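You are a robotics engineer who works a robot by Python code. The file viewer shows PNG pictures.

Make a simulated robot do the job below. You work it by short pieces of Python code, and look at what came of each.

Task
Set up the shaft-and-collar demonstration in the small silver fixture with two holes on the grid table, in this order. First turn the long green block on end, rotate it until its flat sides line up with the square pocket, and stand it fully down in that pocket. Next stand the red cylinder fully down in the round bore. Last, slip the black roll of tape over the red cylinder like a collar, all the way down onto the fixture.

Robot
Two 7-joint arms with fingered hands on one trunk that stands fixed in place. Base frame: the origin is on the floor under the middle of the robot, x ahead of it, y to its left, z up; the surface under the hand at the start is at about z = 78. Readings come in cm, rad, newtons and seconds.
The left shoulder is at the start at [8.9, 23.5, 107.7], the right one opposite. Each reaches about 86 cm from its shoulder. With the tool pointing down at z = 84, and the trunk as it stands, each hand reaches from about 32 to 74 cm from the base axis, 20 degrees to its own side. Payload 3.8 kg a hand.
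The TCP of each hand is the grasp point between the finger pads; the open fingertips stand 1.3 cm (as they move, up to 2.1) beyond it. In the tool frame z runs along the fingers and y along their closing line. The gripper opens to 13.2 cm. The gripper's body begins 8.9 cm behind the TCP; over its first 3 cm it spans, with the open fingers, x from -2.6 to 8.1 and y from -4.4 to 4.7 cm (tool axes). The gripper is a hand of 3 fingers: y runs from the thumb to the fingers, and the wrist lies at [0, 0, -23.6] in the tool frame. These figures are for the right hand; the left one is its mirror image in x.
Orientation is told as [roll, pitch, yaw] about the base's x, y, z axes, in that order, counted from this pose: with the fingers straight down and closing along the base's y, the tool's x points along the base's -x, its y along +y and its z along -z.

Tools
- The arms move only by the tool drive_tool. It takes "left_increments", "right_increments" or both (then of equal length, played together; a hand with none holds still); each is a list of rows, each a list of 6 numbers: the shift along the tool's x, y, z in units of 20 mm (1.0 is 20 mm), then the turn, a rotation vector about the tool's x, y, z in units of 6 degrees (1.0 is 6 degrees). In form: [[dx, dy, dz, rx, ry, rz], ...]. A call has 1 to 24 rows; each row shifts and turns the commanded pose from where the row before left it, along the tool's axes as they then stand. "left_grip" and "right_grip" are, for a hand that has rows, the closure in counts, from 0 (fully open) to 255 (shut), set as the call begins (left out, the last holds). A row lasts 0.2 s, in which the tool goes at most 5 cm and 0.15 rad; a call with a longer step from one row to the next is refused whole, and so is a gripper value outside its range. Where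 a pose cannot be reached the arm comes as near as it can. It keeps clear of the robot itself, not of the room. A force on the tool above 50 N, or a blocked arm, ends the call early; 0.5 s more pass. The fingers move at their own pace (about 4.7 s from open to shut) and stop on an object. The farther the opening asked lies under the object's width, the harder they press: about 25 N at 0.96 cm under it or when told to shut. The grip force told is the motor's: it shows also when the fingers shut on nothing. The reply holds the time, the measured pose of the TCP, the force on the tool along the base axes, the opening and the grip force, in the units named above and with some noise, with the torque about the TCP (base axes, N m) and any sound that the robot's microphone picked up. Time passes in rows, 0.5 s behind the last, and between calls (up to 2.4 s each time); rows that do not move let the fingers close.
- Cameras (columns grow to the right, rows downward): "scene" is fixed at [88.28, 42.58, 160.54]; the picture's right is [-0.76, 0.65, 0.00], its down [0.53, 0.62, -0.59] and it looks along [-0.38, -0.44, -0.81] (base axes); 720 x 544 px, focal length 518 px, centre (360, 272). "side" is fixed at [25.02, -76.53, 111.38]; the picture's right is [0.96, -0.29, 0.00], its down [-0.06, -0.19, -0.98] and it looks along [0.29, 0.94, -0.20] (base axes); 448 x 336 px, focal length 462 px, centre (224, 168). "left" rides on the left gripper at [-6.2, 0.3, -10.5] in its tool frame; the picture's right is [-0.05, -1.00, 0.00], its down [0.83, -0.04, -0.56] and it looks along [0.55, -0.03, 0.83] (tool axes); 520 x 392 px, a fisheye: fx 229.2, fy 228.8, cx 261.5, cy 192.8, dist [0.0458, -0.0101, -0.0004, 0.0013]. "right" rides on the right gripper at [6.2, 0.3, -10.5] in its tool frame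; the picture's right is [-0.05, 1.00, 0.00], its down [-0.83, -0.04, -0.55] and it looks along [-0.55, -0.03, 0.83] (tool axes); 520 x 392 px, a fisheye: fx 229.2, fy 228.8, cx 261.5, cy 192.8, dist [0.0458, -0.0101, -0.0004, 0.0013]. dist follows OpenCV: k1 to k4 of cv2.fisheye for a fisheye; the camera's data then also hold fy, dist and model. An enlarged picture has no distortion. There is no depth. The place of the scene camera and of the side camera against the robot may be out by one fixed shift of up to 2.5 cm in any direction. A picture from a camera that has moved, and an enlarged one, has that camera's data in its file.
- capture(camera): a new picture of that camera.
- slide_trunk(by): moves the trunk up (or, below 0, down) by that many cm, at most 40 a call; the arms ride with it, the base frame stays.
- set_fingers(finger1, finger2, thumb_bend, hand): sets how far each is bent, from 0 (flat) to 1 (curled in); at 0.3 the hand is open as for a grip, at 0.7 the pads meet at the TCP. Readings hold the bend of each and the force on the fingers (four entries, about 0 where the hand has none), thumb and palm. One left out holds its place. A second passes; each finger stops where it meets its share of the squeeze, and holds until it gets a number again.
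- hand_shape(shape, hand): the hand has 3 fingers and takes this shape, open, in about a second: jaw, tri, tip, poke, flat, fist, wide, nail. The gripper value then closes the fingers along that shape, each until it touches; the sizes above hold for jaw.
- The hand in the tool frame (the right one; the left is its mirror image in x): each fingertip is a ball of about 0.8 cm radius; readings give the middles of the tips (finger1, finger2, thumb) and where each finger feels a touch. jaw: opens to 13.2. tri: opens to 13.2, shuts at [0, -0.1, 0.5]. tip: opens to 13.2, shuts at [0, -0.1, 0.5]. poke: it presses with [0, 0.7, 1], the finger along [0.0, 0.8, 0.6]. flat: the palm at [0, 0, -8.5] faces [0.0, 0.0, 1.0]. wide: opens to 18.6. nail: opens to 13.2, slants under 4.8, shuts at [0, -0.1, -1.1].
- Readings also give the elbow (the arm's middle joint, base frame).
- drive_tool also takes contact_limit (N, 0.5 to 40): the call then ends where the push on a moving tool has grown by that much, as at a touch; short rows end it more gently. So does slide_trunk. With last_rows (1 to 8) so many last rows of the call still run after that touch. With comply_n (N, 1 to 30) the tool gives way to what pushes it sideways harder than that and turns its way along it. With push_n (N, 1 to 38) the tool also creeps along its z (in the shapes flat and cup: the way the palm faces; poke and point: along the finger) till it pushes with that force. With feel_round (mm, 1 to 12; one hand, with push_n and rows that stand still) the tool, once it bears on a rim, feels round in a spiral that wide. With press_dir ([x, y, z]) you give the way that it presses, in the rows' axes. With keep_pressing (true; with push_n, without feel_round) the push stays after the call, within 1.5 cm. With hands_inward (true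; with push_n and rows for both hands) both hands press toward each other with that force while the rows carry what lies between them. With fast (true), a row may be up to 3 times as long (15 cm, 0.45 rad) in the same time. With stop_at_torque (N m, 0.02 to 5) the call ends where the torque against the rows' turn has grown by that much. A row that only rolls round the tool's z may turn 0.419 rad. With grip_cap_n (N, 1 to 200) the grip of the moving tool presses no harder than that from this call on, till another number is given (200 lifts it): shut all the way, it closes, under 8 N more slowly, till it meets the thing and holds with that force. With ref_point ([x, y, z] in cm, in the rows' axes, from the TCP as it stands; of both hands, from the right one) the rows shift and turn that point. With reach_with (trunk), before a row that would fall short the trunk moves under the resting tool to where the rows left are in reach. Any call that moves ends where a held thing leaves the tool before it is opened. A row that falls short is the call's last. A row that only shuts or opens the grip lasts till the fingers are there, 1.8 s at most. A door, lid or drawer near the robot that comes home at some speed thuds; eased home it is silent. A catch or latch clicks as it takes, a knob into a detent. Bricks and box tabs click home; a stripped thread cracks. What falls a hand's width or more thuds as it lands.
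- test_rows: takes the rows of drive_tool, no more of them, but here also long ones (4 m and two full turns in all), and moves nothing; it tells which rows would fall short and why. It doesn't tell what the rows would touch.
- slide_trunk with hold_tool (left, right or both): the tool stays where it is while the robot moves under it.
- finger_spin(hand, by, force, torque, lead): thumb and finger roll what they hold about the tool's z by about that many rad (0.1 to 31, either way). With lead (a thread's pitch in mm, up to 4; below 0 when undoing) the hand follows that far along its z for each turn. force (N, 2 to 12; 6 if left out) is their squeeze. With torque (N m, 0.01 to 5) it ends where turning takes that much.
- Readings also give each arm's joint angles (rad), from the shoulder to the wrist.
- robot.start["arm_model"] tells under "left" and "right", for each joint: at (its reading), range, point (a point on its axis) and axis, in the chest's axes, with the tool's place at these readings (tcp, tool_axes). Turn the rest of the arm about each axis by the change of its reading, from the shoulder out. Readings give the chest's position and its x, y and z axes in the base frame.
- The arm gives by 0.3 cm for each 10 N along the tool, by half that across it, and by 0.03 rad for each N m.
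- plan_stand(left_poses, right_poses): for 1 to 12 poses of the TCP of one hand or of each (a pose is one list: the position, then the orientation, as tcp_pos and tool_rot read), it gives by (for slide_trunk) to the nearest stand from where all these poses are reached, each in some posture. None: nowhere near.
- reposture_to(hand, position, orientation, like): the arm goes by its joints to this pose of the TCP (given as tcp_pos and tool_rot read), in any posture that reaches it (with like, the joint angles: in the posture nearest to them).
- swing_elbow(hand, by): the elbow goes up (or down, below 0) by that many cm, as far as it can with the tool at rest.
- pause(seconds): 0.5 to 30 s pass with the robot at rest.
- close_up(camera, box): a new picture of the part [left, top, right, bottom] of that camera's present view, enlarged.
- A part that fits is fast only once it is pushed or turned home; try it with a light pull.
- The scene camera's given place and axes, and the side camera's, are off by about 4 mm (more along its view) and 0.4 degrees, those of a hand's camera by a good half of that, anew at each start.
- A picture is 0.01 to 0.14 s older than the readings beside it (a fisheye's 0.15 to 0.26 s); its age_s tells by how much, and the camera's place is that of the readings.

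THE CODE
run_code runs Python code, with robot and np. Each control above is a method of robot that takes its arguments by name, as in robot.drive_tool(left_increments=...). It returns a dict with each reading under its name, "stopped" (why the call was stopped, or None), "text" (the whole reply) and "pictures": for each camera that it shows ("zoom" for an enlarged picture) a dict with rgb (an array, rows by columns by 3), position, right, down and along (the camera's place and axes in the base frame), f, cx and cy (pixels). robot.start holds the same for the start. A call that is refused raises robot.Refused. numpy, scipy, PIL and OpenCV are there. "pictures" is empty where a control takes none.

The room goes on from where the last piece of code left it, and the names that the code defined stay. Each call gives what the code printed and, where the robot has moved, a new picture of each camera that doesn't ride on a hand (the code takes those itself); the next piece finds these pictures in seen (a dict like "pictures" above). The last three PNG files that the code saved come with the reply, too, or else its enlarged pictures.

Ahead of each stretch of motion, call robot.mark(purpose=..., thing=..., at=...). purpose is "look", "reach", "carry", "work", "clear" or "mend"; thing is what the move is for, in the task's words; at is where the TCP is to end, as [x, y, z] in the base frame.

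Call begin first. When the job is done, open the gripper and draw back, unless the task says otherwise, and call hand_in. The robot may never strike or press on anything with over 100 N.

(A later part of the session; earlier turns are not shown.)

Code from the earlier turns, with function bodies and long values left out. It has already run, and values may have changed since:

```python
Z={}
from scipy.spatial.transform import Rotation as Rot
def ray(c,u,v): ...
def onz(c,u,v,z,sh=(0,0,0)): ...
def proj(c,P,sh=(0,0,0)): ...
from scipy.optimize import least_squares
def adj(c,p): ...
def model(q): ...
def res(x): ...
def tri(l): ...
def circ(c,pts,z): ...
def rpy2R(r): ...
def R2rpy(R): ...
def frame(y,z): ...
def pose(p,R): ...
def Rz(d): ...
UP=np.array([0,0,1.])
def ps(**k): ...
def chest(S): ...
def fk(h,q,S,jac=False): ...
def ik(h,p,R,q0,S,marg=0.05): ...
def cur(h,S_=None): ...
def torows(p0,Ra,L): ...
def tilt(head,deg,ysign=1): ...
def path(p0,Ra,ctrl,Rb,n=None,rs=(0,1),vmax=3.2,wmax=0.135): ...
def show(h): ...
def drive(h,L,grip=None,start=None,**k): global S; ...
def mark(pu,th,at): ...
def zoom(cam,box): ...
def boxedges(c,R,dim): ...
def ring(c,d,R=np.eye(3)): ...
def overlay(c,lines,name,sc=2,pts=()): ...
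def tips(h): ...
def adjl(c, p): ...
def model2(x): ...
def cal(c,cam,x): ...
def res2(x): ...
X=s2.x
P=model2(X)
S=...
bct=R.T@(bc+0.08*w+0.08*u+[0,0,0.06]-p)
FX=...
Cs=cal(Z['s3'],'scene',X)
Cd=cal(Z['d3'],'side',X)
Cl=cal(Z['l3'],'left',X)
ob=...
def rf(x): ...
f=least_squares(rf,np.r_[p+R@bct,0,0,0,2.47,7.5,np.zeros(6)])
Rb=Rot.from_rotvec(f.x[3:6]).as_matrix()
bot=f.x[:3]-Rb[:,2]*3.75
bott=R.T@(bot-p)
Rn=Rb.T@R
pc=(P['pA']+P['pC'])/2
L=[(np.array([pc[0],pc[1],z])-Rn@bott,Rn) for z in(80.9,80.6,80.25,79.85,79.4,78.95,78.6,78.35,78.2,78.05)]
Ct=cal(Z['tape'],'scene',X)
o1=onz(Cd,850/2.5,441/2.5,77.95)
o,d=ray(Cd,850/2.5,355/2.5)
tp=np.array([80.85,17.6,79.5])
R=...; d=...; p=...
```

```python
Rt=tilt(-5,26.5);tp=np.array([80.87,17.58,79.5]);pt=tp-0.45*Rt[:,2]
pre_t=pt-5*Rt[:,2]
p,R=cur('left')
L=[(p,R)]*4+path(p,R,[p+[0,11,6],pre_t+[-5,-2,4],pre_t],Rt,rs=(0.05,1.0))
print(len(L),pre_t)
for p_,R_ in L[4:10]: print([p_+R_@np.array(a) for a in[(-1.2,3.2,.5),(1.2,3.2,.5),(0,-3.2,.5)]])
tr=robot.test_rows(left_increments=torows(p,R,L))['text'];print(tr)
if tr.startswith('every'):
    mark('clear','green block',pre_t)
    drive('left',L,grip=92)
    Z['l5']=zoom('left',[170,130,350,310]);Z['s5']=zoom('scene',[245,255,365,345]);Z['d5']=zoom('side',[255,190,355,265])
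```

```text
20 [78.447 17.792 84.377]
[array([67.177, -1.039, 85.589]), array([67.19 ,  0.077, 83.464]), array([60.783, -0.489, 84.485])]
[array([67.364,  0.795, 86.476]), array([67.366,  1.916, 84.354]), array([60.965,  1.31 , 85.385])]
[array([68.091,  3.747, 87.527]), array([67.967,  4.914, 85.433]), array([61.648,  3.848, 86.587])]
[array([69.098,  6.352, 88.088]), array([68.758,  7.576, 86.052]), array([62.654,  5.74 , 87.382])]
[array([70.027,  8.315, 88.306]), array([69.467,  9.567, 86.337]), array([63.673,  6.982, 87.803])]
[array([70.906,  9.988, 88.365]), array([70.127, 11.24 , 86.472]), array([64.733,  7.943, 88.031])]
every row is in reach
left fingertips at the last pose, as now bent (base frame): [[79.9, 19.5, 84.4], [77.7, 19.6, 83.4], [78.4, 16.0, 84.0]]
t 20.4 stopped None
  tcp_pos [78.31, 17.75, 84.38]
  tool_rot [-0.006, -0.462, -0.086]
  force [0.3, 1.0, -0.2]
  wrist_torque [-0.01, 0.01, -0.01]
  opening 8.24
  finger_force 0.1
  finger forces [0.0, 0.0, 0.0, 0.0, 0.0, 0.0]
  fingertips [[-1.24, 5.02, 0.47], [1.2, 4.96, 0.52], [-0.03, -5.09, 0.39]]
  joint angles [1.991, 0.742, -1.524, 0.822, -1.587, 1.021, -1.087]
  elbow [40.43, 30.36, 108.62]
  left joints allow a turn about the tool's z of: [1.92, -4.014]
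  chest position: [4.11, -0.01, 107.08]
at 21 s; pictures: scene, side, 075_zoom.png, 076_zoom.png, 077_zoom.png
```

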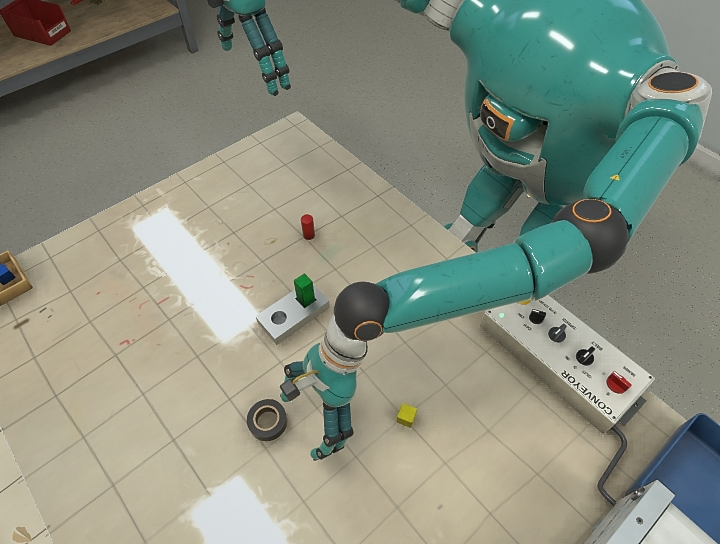

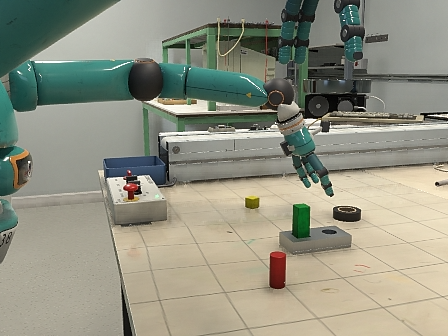

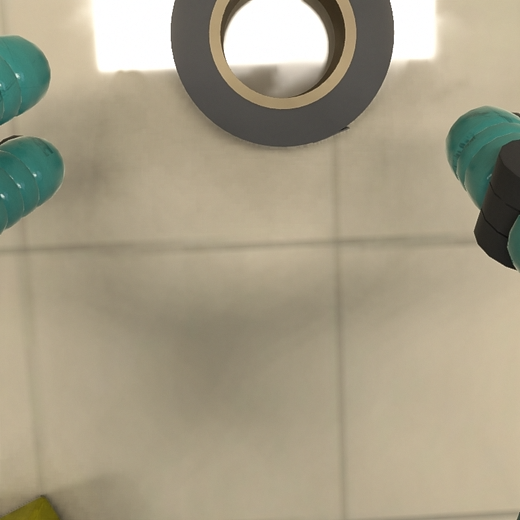

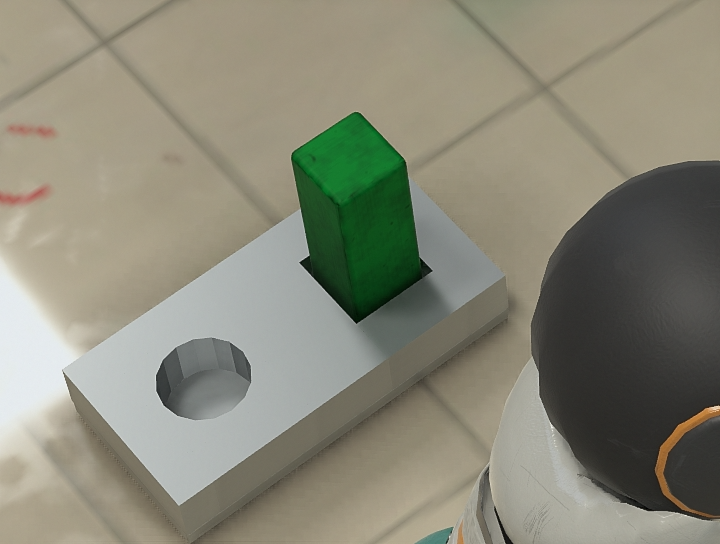

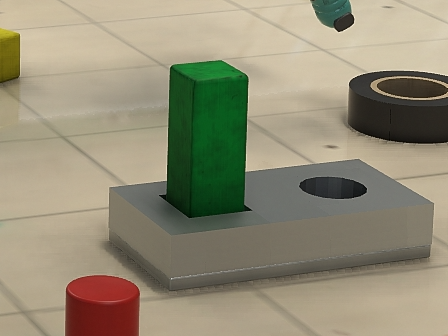

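```python
print(S['text'])
Z['t6']=zoom('scene',[210,375,330,465]);Z['l6']=zoom('left',[200,70,340,210]);Z['c6']=zoom('scene',[250,180,370,270])
print('block top',tri([(cal(Z['s5'],'scene',X),349,158),(cal(Z['d5'],'side',X),209,70.5)]))
```

```text
time_s: 20.4
left_tcp_pos: [78.31, 17.75, 84.38]
left_tool_rot: [-0.006, -0.462, -0.086]
left_force: [0.3, 1.0, -0.2]
left_wrist_torque: [-0.01, 0.01, -0.01]
left_opening: 8.24
left_finger_force: 0.1
left_shape: jaw
left_bend: [0.45, 0.45, 0.45]
left_finger forces: [0.0, 0.0, 0.0, 0.0, 0.0, 0.0]
left_fingertips: [[-1.24, 5.02, 0.47], [1.2, 4.96, 0.52], [-0.03, -5.09, 0.39]]
left_joint angles: [1.991, 0.742, -1.524, 0.822, -1.587, 1.021, -1.087]
left_elbow: [40.43, 30.36, 108.62]
right_tcp_pos: [54.06, -24.31, 112.49]
right_tool_rot: [-0.001, -0.002, -0.001]
right_force: [0.0, -0.4, 0.1]
right_wrist_torque: [-0.01, -0.03, -0.01]
right_opening: 13.18
right_finger_force: 0.0
right_shape: jaw
right_bend: [0.3, 0.3, 0.3]
right_finger forces: [0.0, 0.0, 0.0, 0.1, 0.0, 0.1]
right_fingertips: [[1.16, 7.39, 0.52], [-1.19, 7.4, 0.45], [0.03, -7.46, 0.43]]
right_joint angles: [2.398, 1.18, -1.288, 1.299, -1.232, 2.011, 2.313]
right_elbow: [32.49, -39.96, 122.66]
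left joints allow a turn about the tool's z of: [1.92, -4.014]
trunk travel left (down, up): [-37.2, 11.0]
chest position: [4.11, -0.01, 107.08]
chest axes: [[0.89, 0.0, -0.456], [0.0, 1.0, 0.0], [0.456, 0.0, 0.89]]
block top [63.856 -1.74  85.983]
at 21 s; pictures: 079_zoom.png, 080_zoom.png, 081_zoom.png
```

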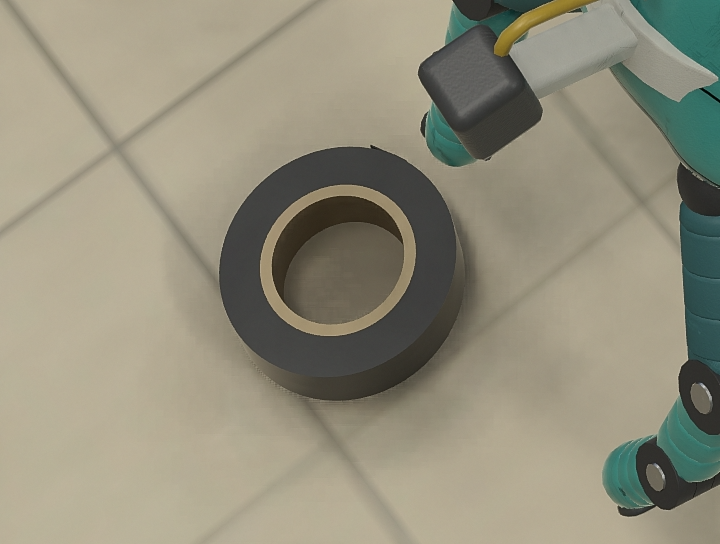

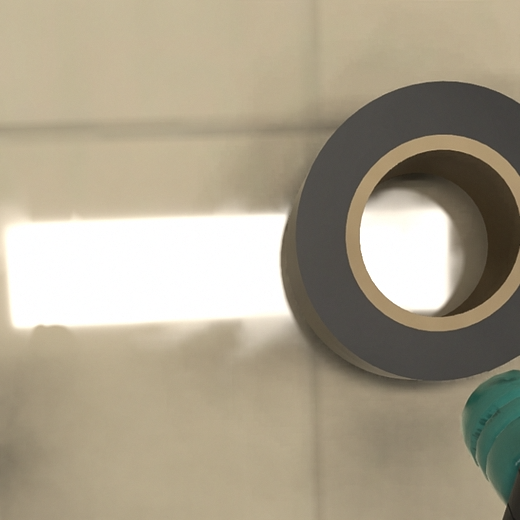

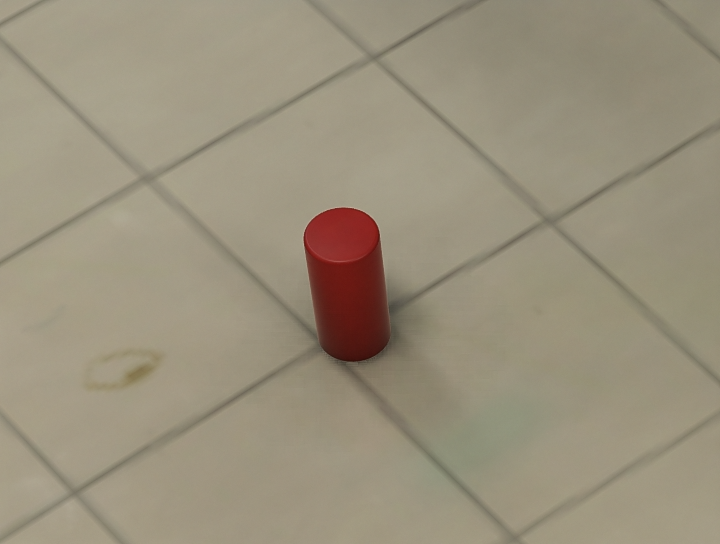

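```python
print('tape',circ(cal(Z['t6'],'scene',X),[(219,272),(345,146),(457,252),(330,377)],79.82))
Rc=tilt(20,12)
cy=np.array([53.27,-14.98,81.8]);pcg=cy-0.47*Rc[:,2]
pre=pcg+[0,0,4]
p,R=cur('right')
L=path(p,R,[pre+[0,0,12],pre],Rc)
tr=robot.test_rows(right_increments=torows(p,R,L))['text'];print(len(L),tr)
mark('reach','red cylinder',pre)
L=path(p,R,[pre+[0,0,12],pre],Rc,n=14)
drive('right',L,grip=160)
Z['r7']=zoom('right',[180,100,340,260]);Z['s7']=zoom('scene',[250,160,370,250]);Z['d7']=zoom('side',[230,215,330,290])
CY=ring([53.27,-14.98,83.0],2.5)+ring([53.27,-14.98,77.97],2.5)
overlay(cal(Z['r7'],'right',X),CY,'a.png',pts=tips('right'))
overlay(cal(Z['s7'],'scene',X),CY,'b.png',sc=1.5,pts=tips('right'))
overlay(cal(Z['d7'],'side',X),CY,'c.png',sc=2.5,pts=tips('right'))
```

```text
tape (array([81.974, 11.63 ]), np.float64(6.223846274344312))
11 every row is in reach
right fingertips at the last pose, as now bent (base frame): [[49.5, -8.4, 85.5], [51.7, -7.5, 86.0], [55.7, -22.0, 85.9]]
t 24.0 stopped None
  tcp_pos [53.07, -14.89, 86.27]
  tool_rot [0.001, -0.207, 0.355]
  force [-0.5, 0.0, -0.4]
  wrist_torque [-0.02, 0.03, 0.03]
  opening 4.85
  finger_force 0.1
  finger forces [0.1, 0.0, 0.0, 0.0, 0.0, 0.0]
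  fingertips [[1.2, 3.19, 0.59], [-1.22, 3.22, 0.47], [-0.02, -3.28, 0.42]]
  joint angles [2.042, 1.194, -1.491, 1.929, -1.58, 1.265, 2.423]
  elbow [34.37, -42.63, 113.92]
  right joints allow a turn about the tool's z of: [0.524, -5.411]
  chest position: [4.1, -0.01, 107.1]
at 24 s; pictures: scene, side, a.png, b.png, c.png
```

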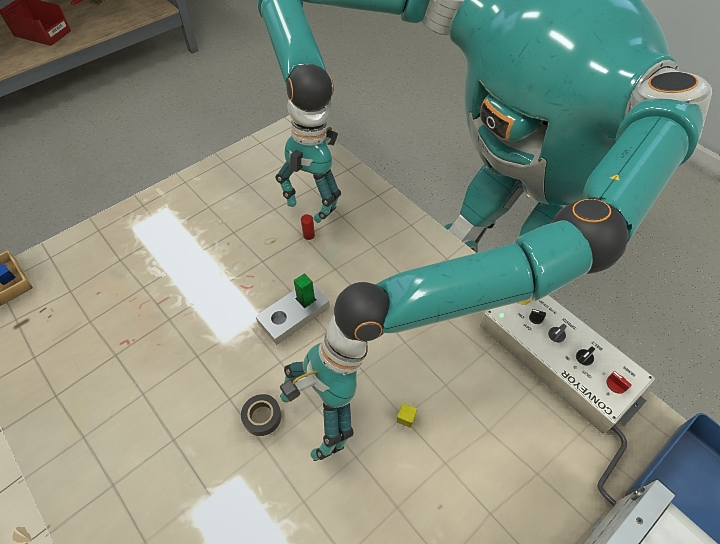

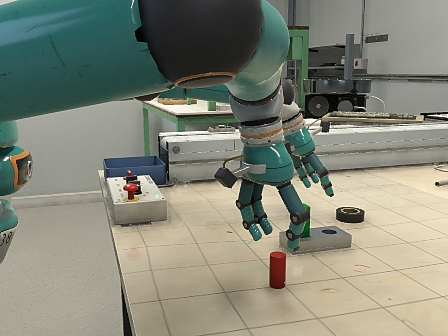

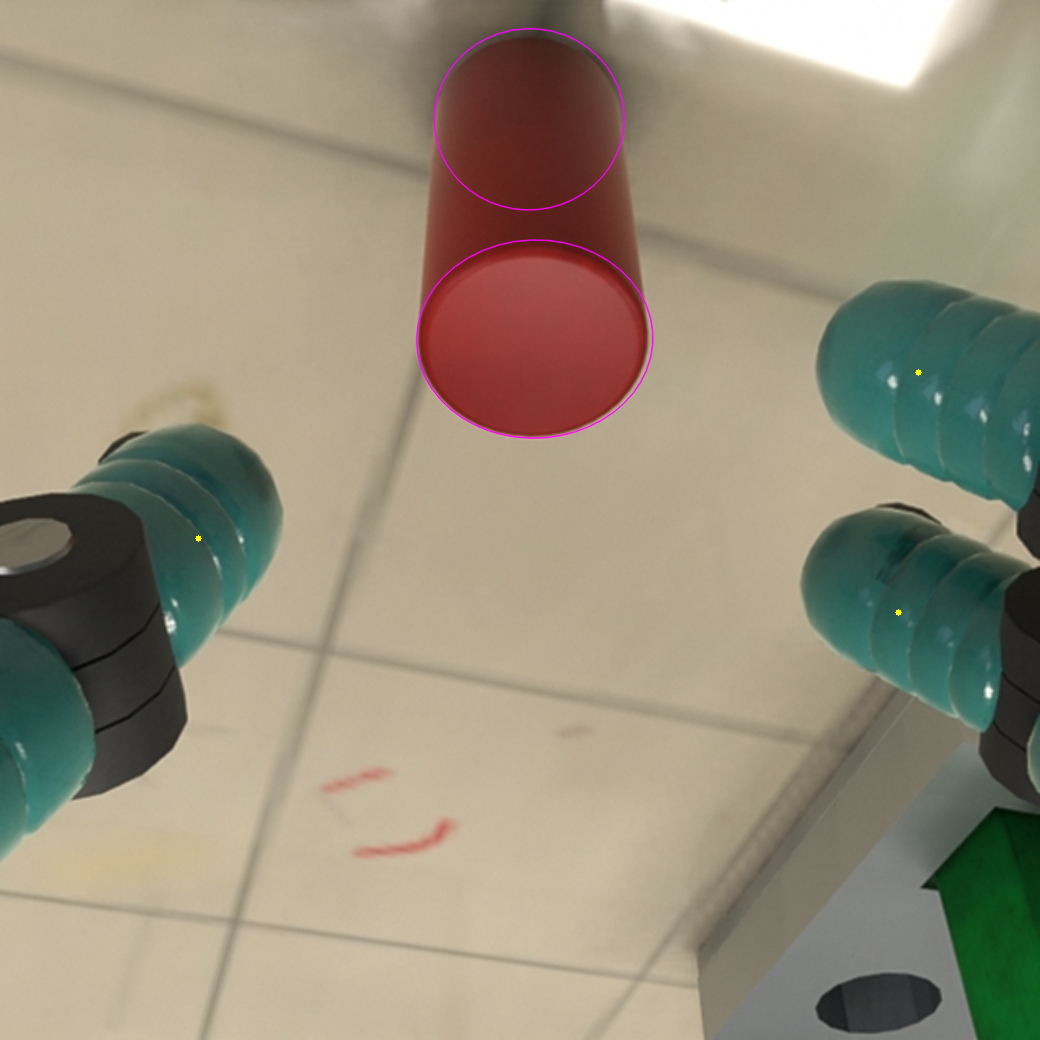

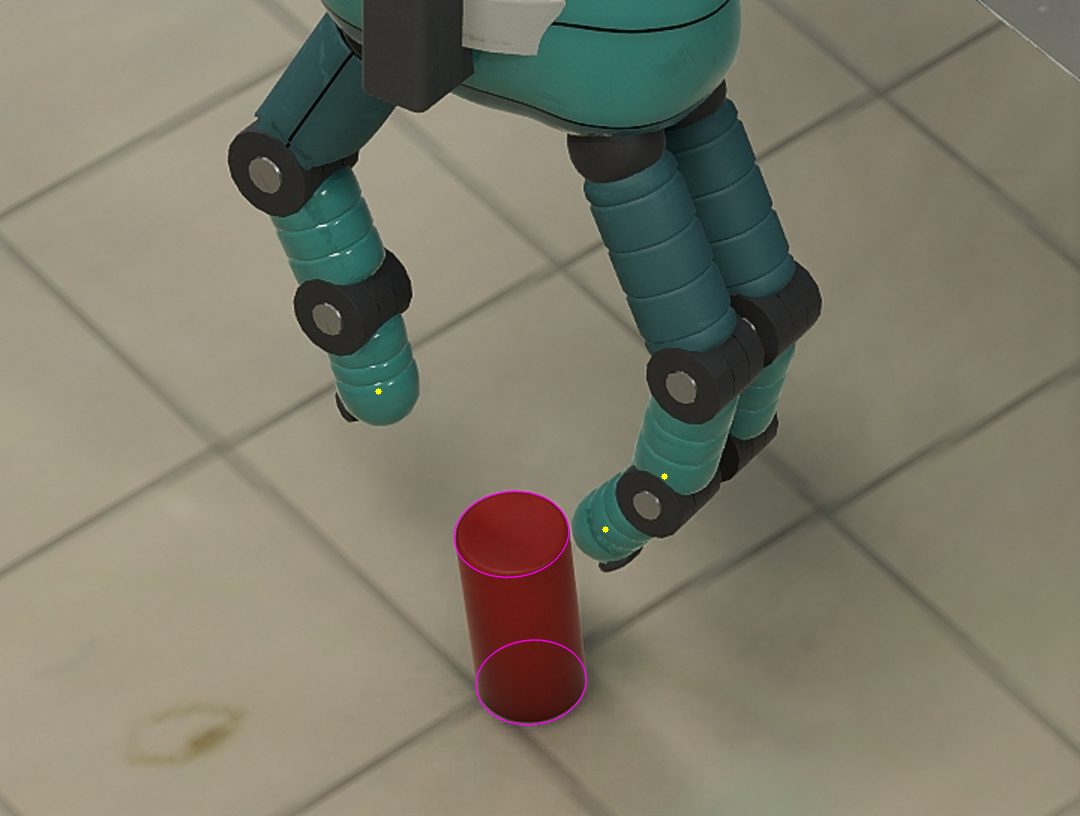

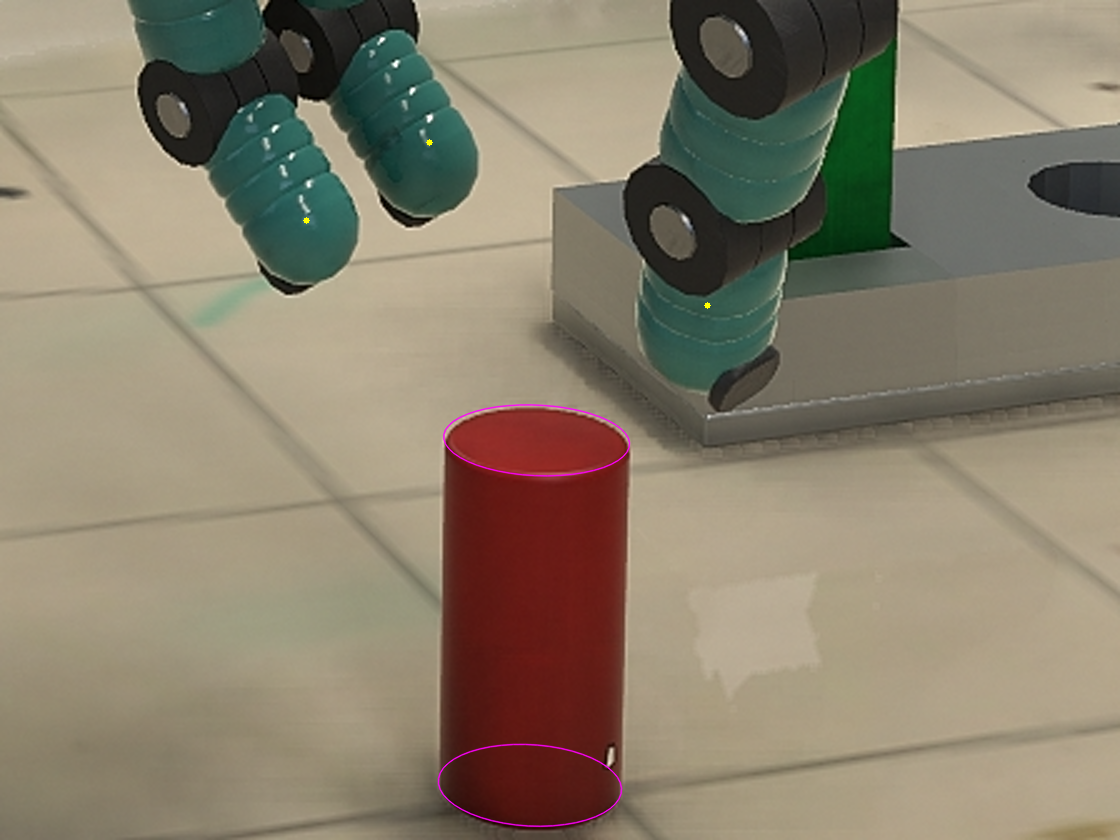

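```python
pcg=cy-0.47*Rc[:,2]-0.18*Rc[:,1]
mark('reach','red cylinder',pcg)
drive('right',path(*cur('right'),[pcg],Rc,n=5))
S=robot.drive_tool(right_increments=[[0]*6],right_grip=255,grip_cap_n=10);show('right')
print(pcg)
Z['r8']=zoom('right',[180,90,340,250]);Z['s8']=zoom('scene',[250,170,370,260]);Z['d8']=zoom('side',[230,220,330,295])
overlay(cal(Z['r8'],'right',X),CY,'a.png',sc=1.5,pts=tips('right'))
overlay(cal(Z['s8'],'scene',X),CY,'b.png',sc=1.5,pts=tips('right'))
overlay(cal(Z['d8'],'side',X),CY,'c.png',sc=2,pts=tips('right'))
```

```text
t 25.3 stopped None
  tcp_pos [53.29, -15.42, 82.2]
  tool_rot [0.003, -0.207, 0.344]
  force [-0.2, -0.3, -0.7]
  wrist_torque [-0.01, -0.01, 0.01]
  opening 4.85
  finger_force 0.0
  finger forces [0.0, 0.0, 0.0, 0.0, 0.0, 0.0]
  fingertips [[1.2, 3.19, 0.59], [-1.22, 3.22, 0.47], [-0.02, -3.28, 0.42]]
  joint angles [1.969, 1.173, -1.517, 1.923, -1.66, 1.208, 2.445]
  elbow [34.55, -42.51, 111.56]
  right joints allow a turn about the tool's z of: [0.524, -5.411]
  chest position: [4.1, -0.01, 107.1]
t 27.3 stopped None
  tcp_pos [53.27, -15.42, 82.2]
  tool_rot [0.003, -0.207, 0.344]
  force [0.0, 0.0, 0.1]
  wrist_torque [0.01, 0.01, -0.02]
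  opening 1.52
  finger_force 6.9
  finger forces [2.8, 4.2, 0.0, 0.0, 6.8, 0.0]
  fingertips [[1.23, 1.63, 0.51], [-1.2, 1.77, 0.6], [0.07, -1.75, 0.37]]
  joint angles [1.969, 1.175, -1.517, 1.923, -1.66, 1.208, 2.447]
  elbow [34.55, -42.51, 111.56]
  right_touch: [[0.81, 1.17, 0.59], [-0.79, 1.23, 0.58], [0.03, -0.97, 0.5]]
  right joints allow a turn about the tool's z of: [0.524, -5.411]
  chest position: [4.1, -0.01, 107.1]
[ 53.24  -15.183  82.26 ]
at 27 s; pictures: scene, side, a.png, b.png, c.png
```

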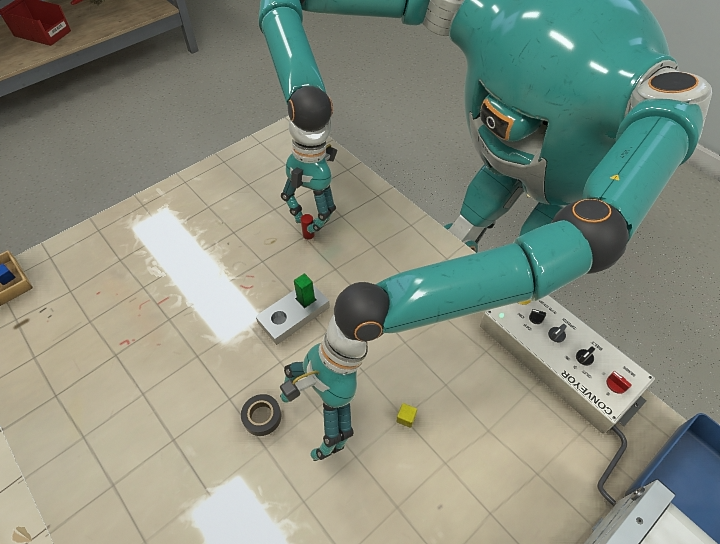

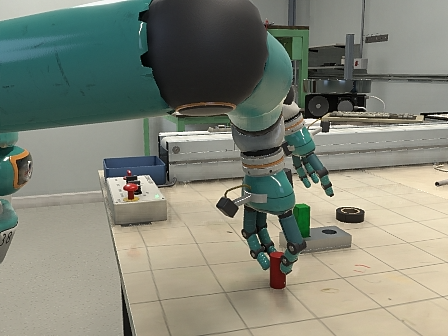

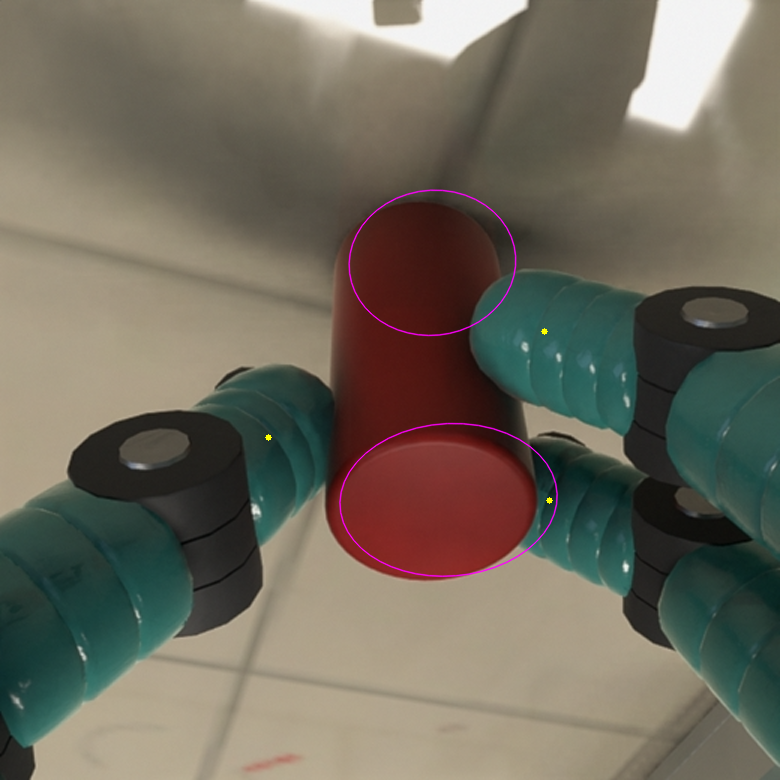

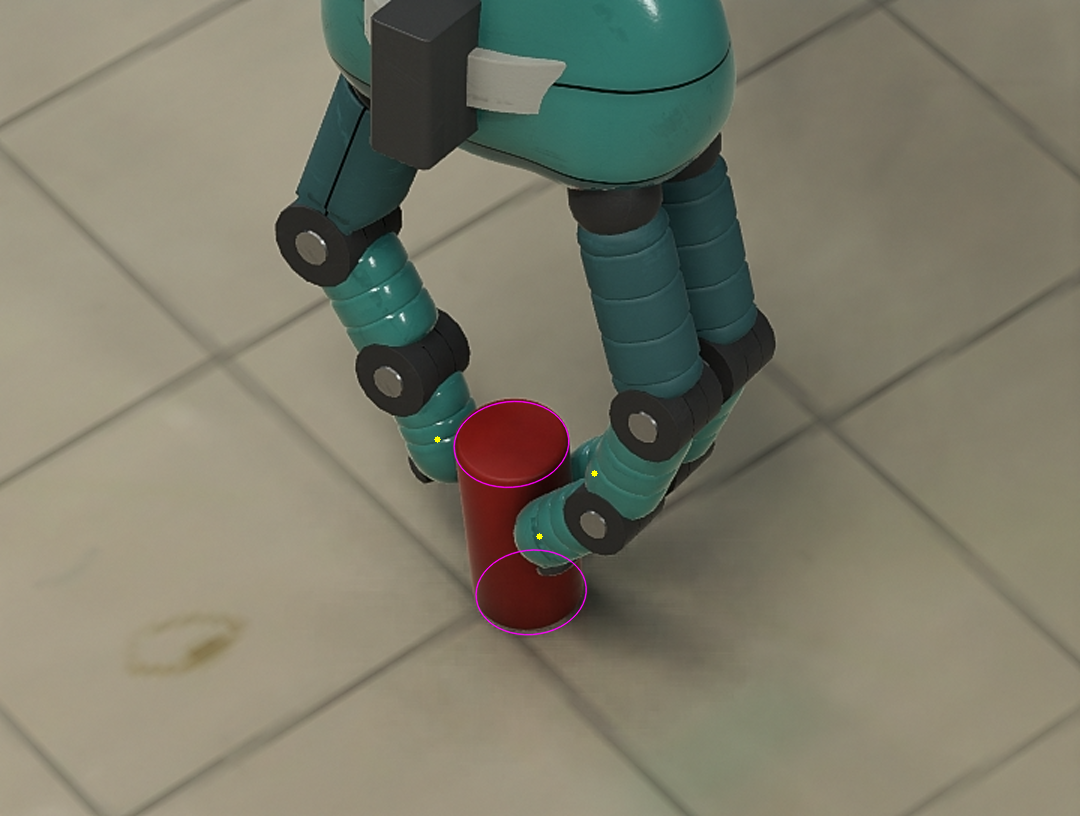

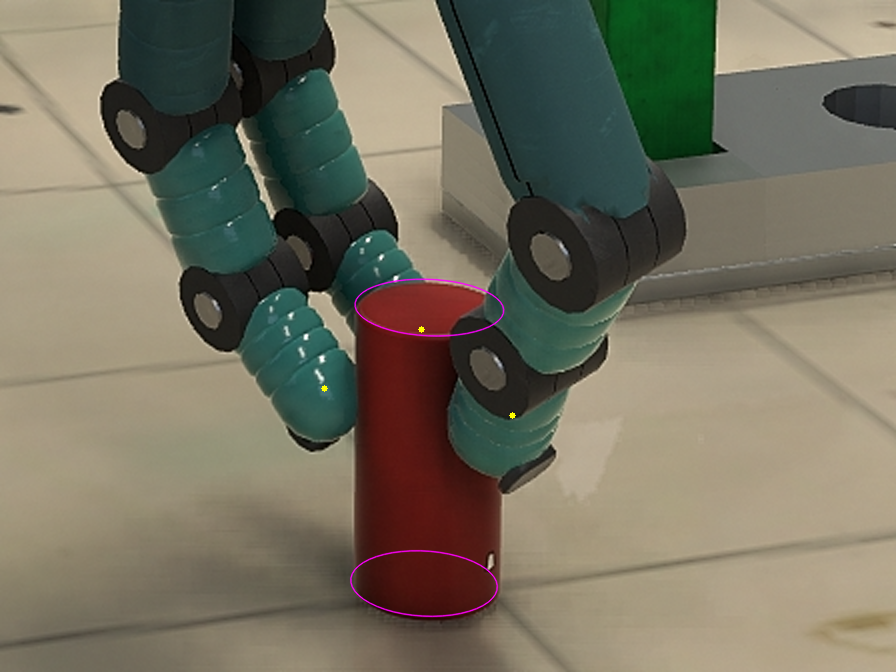

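```python
p,R=cur('right')
cbt=R.T@(np.array([53.33,-15.13,77.97])-p);cat=R.T@UP
bore=P['bore'].copy()
pf=bore+[0,0,1.1]-R@cbt
L=path(p,R,[p+[0,0,8],[69,-15,90],pf+[0.5,-0.5,6],pf],R,n=14)
for p_,R_ in L: print((p_+R_@cbt).round(1),end=' ')
tr=robot.test_rows(right_increments=torows(p,R,L))['text'];print(len(L),tr)
if tr.startswith('every'):
    mark('carry','red cylinder',pf)
    drive('right',L)
    p,R=cur('right');cb=p+R@cbt;print(cb,bore)
    CY=ring(cb,2.5)+ring(cb+5*R@cat,2.5)+ring(bore,2.82)
    Z['r9']=zoom('right',[180,70,340,230]);Z['s9']=zoom('scene',[220,260,340,350]);Z['d9']=zoom('side',[285,187,370,251])
    overlay(cal(Z['r9'],'right',X),CY+FX,'a.png',sc=2)
    overlay(cal(Z['s9'],'scene',X),CY,'b.png',sc=1.5)
    overlay(cal(Z['d9'],'side',X),CY,'c.png',sc=2.5)
```

```text
[ 53.4 -15.1  78.8] [ 53.9 -15.1  80.2] [ 55.4 -14.9  82.1] [ 57.3 -14.4  83.3] [ 59.4 -13.8  84.2] [ 61.5 -12.8  84.9] [ 63.5 -11.7  85.3] [ 65.3 -10.2  85.5] [67.  -8.5 85.6] [68.4 -6.6 85.3] [69.4 -4.6 84.7] [69.9 -2.7 83.5] [69.9 -1.9 82.1] [69.9 -1.7 81.4] 14 every row is in reach
right fingertips at the last pose, as now bent (base frame): [[68.2, -0.7, 85.0], [70.4, 0.3, 85.4], [70.4, -3.4, 85.3]]
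t 30.6 stopped None
  tcp_pos [69.72, -1.85, 85.71]
  tool_rot [0.0, -0.215, 0.346]
  force [0.5, 0.3, -0.2]
  wrist_torque [-0.01, 0.0, -0.01]
  opening 1.52
  finger_force 7.0
  finger forces [2.9, 3.8, 0.1, 0.1, 6.7, 0.1]
  fingertips [[1.23, 1.63, 0.51], [-1.2, 1.77, 0.6], [0.07, -1.75, 0.37]]
  joint angles [2.087, 0.483, -1.459, 0.782, -1.501, 1.321, 1.979]
  elbow [41.07, -21.41, 109.9]
  right_touch: [[0.76, 1.08, 0.53], [-0.74, 1.32, 0.53], [-0.01, -0.97, 0.48]]
  right joints allow a turn about the tool's z of: [1.047, -4.887]
  chest position: [4.09, -0.01, 107.12]
[69.816 -1.56  81.481] [69.871 -1.736 80.251]
at 31 s; pictures: scene, side, a.png, b.png, c.png
```

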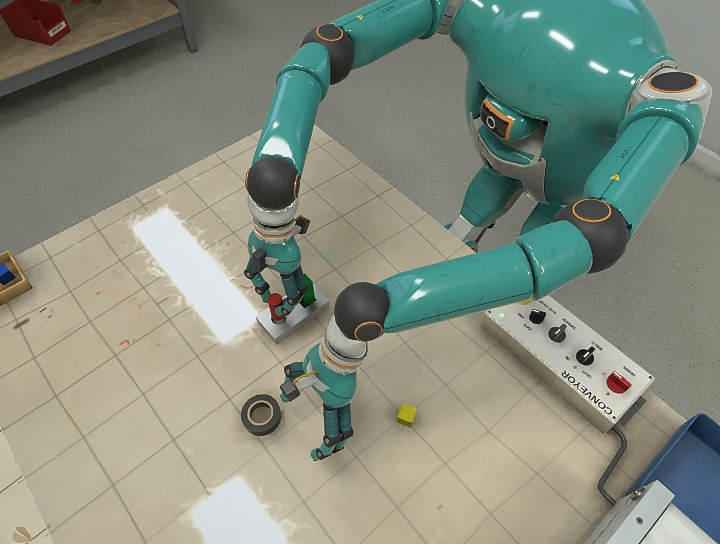

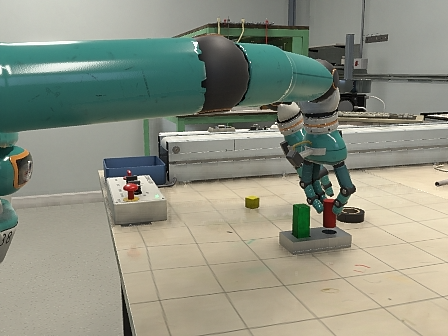

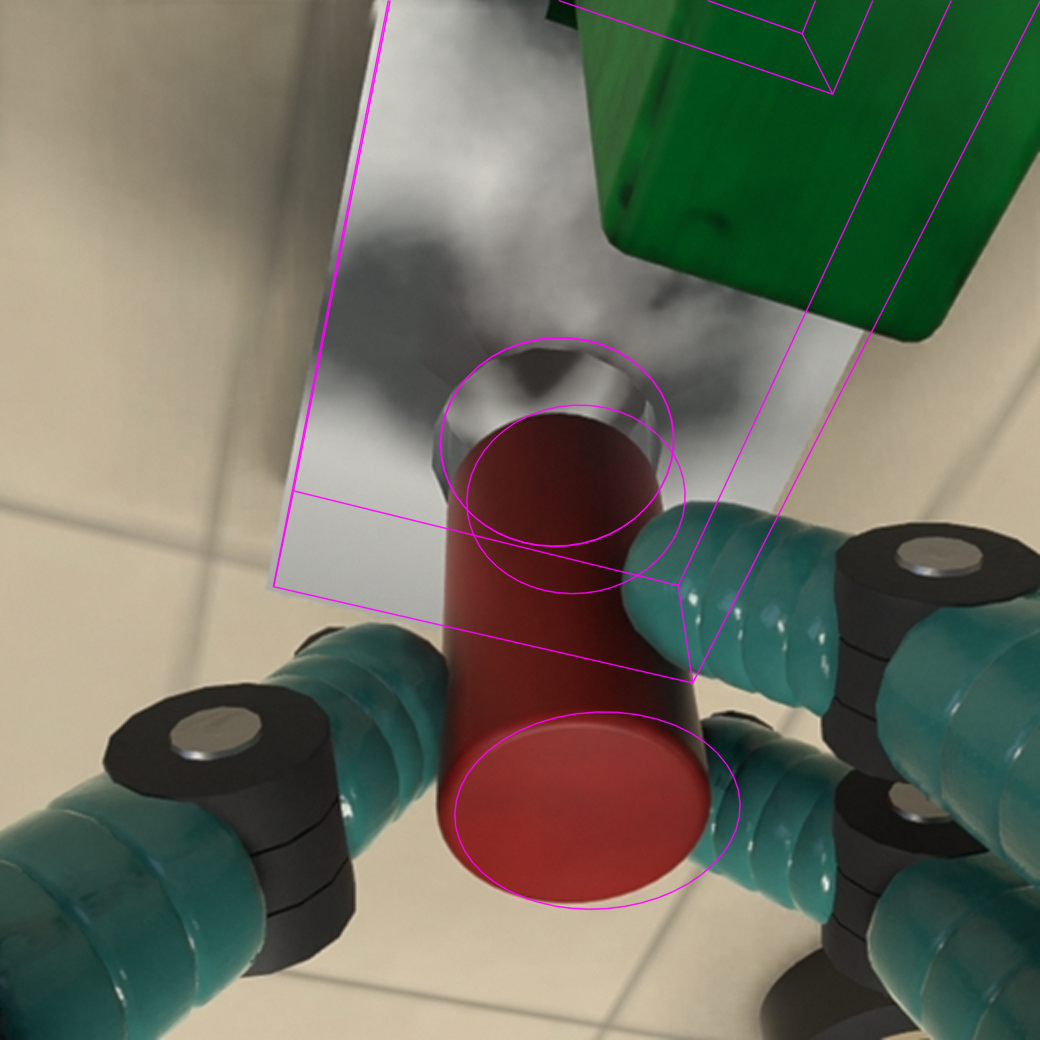

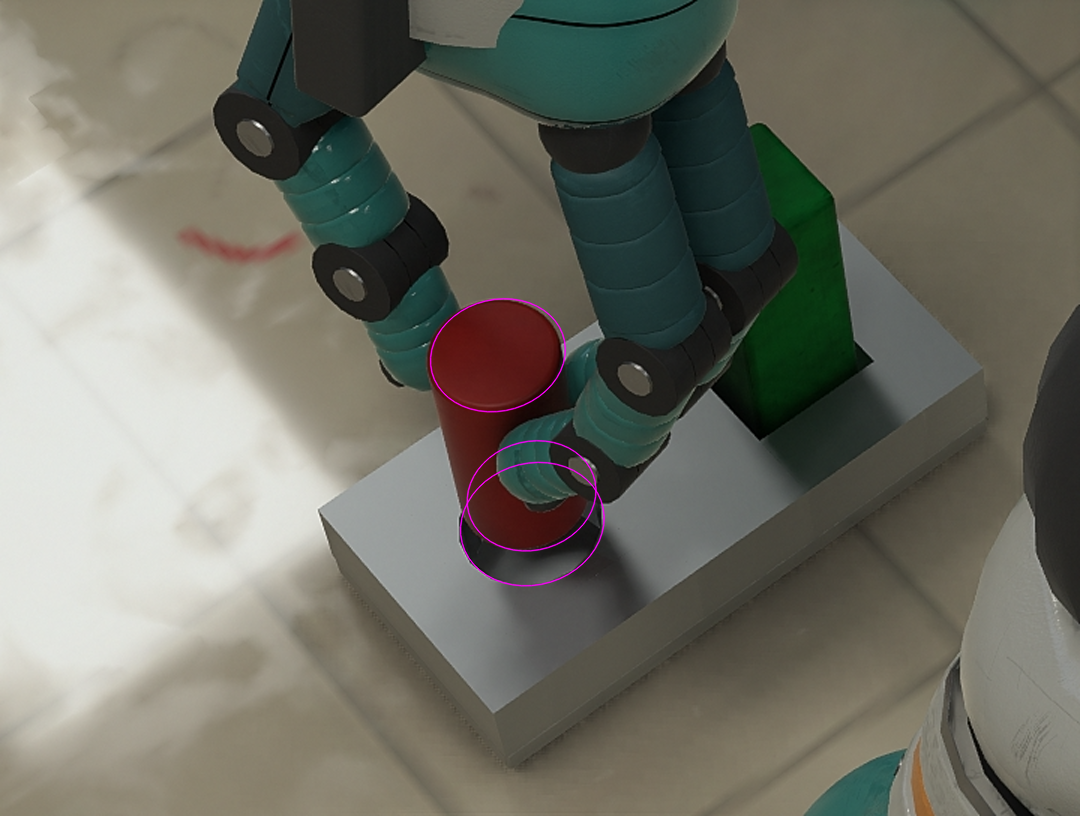

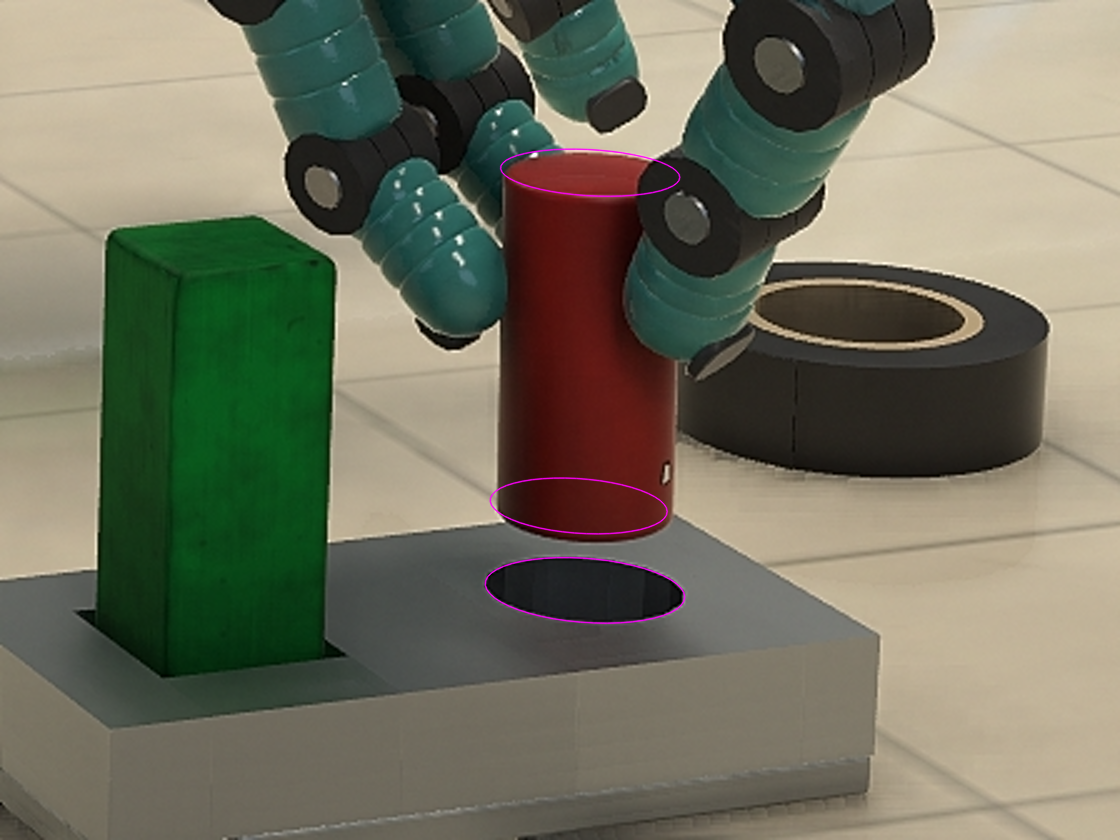

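```python
p,R=cur('right')
L=[(p+[-0.01,-0.04,-dz],R) for dz in(0.4,0.8,1.15,1.55,2.0,2.4,2.7,2.9,3.05,3.2)]
mark('carry','red cylinder',L[-1][0])
drive('right',L,contact_limit=3)
p,R=cur('right');cb=p+R@cbt;print(cb)
Z['r10']=zoom('right',[180,70,340,230]);Z['d10']=zoom('side',[285,187,370,251])
```

```text
t 33.3 stopped stopped in row 10 (right hand): the force on the tool changed by as much as was asked; the commanded pose now lies on the row's line, as far along as the tool got
  tcp_pos [69.8, -1.87, 82.8]
  tool_rot [0.0, -0.215, 0.346]
  force [0.5, -0.3, -0.3]
  wrist_torque [-0.02, -0.03, 0.02]
  opening 1.63
  finger_force 9.2
  finger forces [4.0, 5.9, 0.0, 0.0, 9.4, 0.0]
  fingertips [[1.22, 1.55, 0.54], [-1.15, 1.7, 0.45], [0.07, -1.75, 0.37]]
  joint angles [2.046, 0.469, -1.471, 0.778, -1.518, 1.278, 1.983]
  elbow [41.09, -21.47, 108.11]
  right_touch: [[0.82, 1.13, 0.69], [-0.93, 1.15, 0.46], [0.0, -1.03, 0.32]]
  right joints allow a turn about the tool's z of: [1.047, -4.887]
  chest position: [4.09, -0.01, 107.11]
  stopped in row 10 (right hand): the force on the tool changed by as much as was asked; the commanded pose now lies on the row's line, as far along as the tool got
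[69.896 -1.58  78.571]
at 33 s; pictures: scene, side, 101_zoom.png, 102_zoom.png
```

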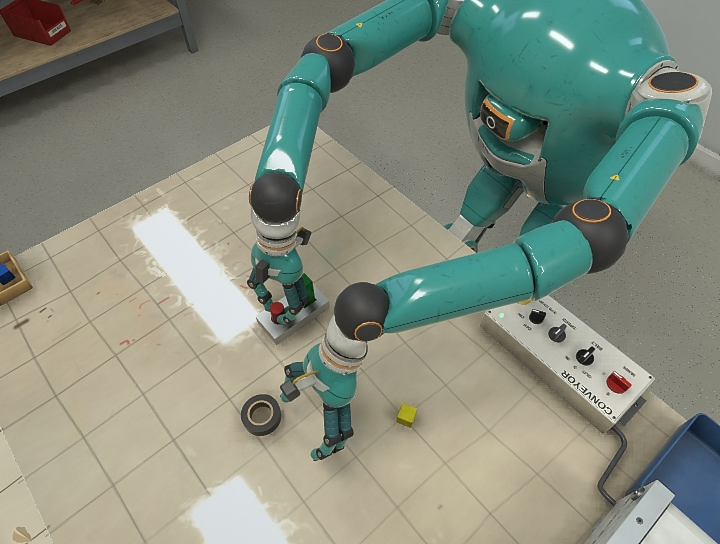

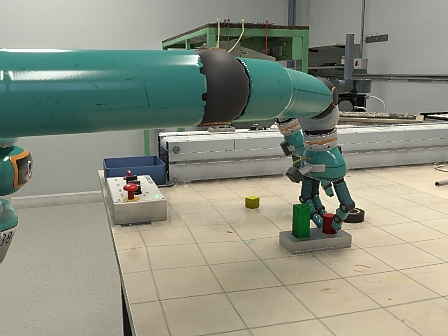

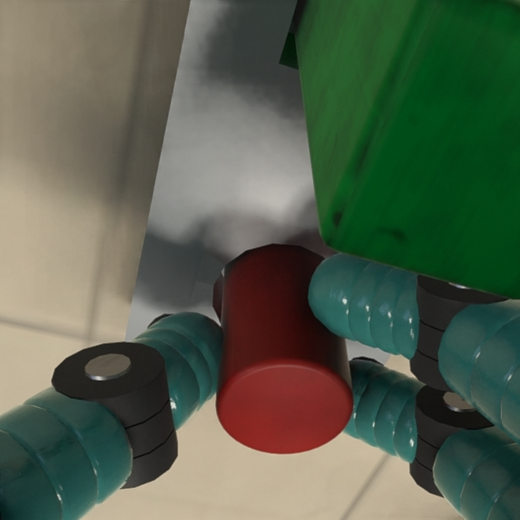

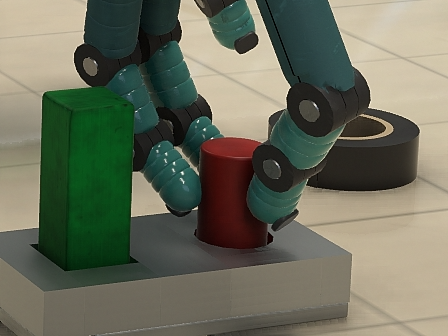

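```python
p,R=cur('right')
pe=np.array([56,-21,97.])
L=[(p,R)]*4+path(p,R,[p+[0,0,9],p+[0.5,-2,14],pe],R,n=12)
for p_,R_ in L[4:]: print(p_.round(1),end=' ')
tr=robot.test_rows(right_increments=torows(p,R,L))['text'];print(len(L),tr)
if tr.startswith('every'):
    mark('clear','red cylinder',pe)
    drive('right',L,grip=170)
    Z['s11']=zoom('scene',[230,260,350,350]);Z['t11']=zoom('scene',[205,370,325,460]);Z['d11']=zoom('side',[285,190,370,254])
```

```text
[69.8 -1.9 83.9] [69.8 -2.  86. ] [69.6 -2.6 89.2] [68.9 -3.9 92. ] [67.6 -6.  94. ] [65.9 -8.5 95.2] [ 64. -11.  96.] [ 62.1 -13.5  96.5] [ 60.1 -16.   96.8] [ 58.1 -18.5  96.9] [ 56.7 -20.2  97. ] [ 56. -21.  97.] 16 every row is in reach
right fingertips at the last pose, as now bent (base frame): [[54.4, -19.9, 96.3], [56.6, -18.9, 96.8], [56.6, -22.6, 96.6]]
t 38.0 stopped None
  tcp_pos [56.0, -20.96, 96.9]
  tool_rot [0.0, -0.215, 0.346]
  force [0.0, -0.7, -0.5]
  wrist_torque [0.02, -0.03, 0.0]
  opening 4.33
  finger_force 0.1
  finger forces [0.1, 0.1, 0.0, 0.0, 0.0, 0.1]
  fingertips [[1.22, 3.04, 0.47], [-1.17, 2.97, 0.49], [0.08, -3.08, 0.56]]
  joint angles [2.129, 1.318, -1.346, 1.766, -1.407, 1.473, 2.166]
  elbow [31.58, -45.08, 117.06]
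  right joints allow a turn about the tool's z of: [0.873, -5.061]
  chest position: [4.1, -0.01, 107.11]
at 38 s; pictures: scene, side, 106_zoom.png, 107_zoom.png, 108_zoom.png
```

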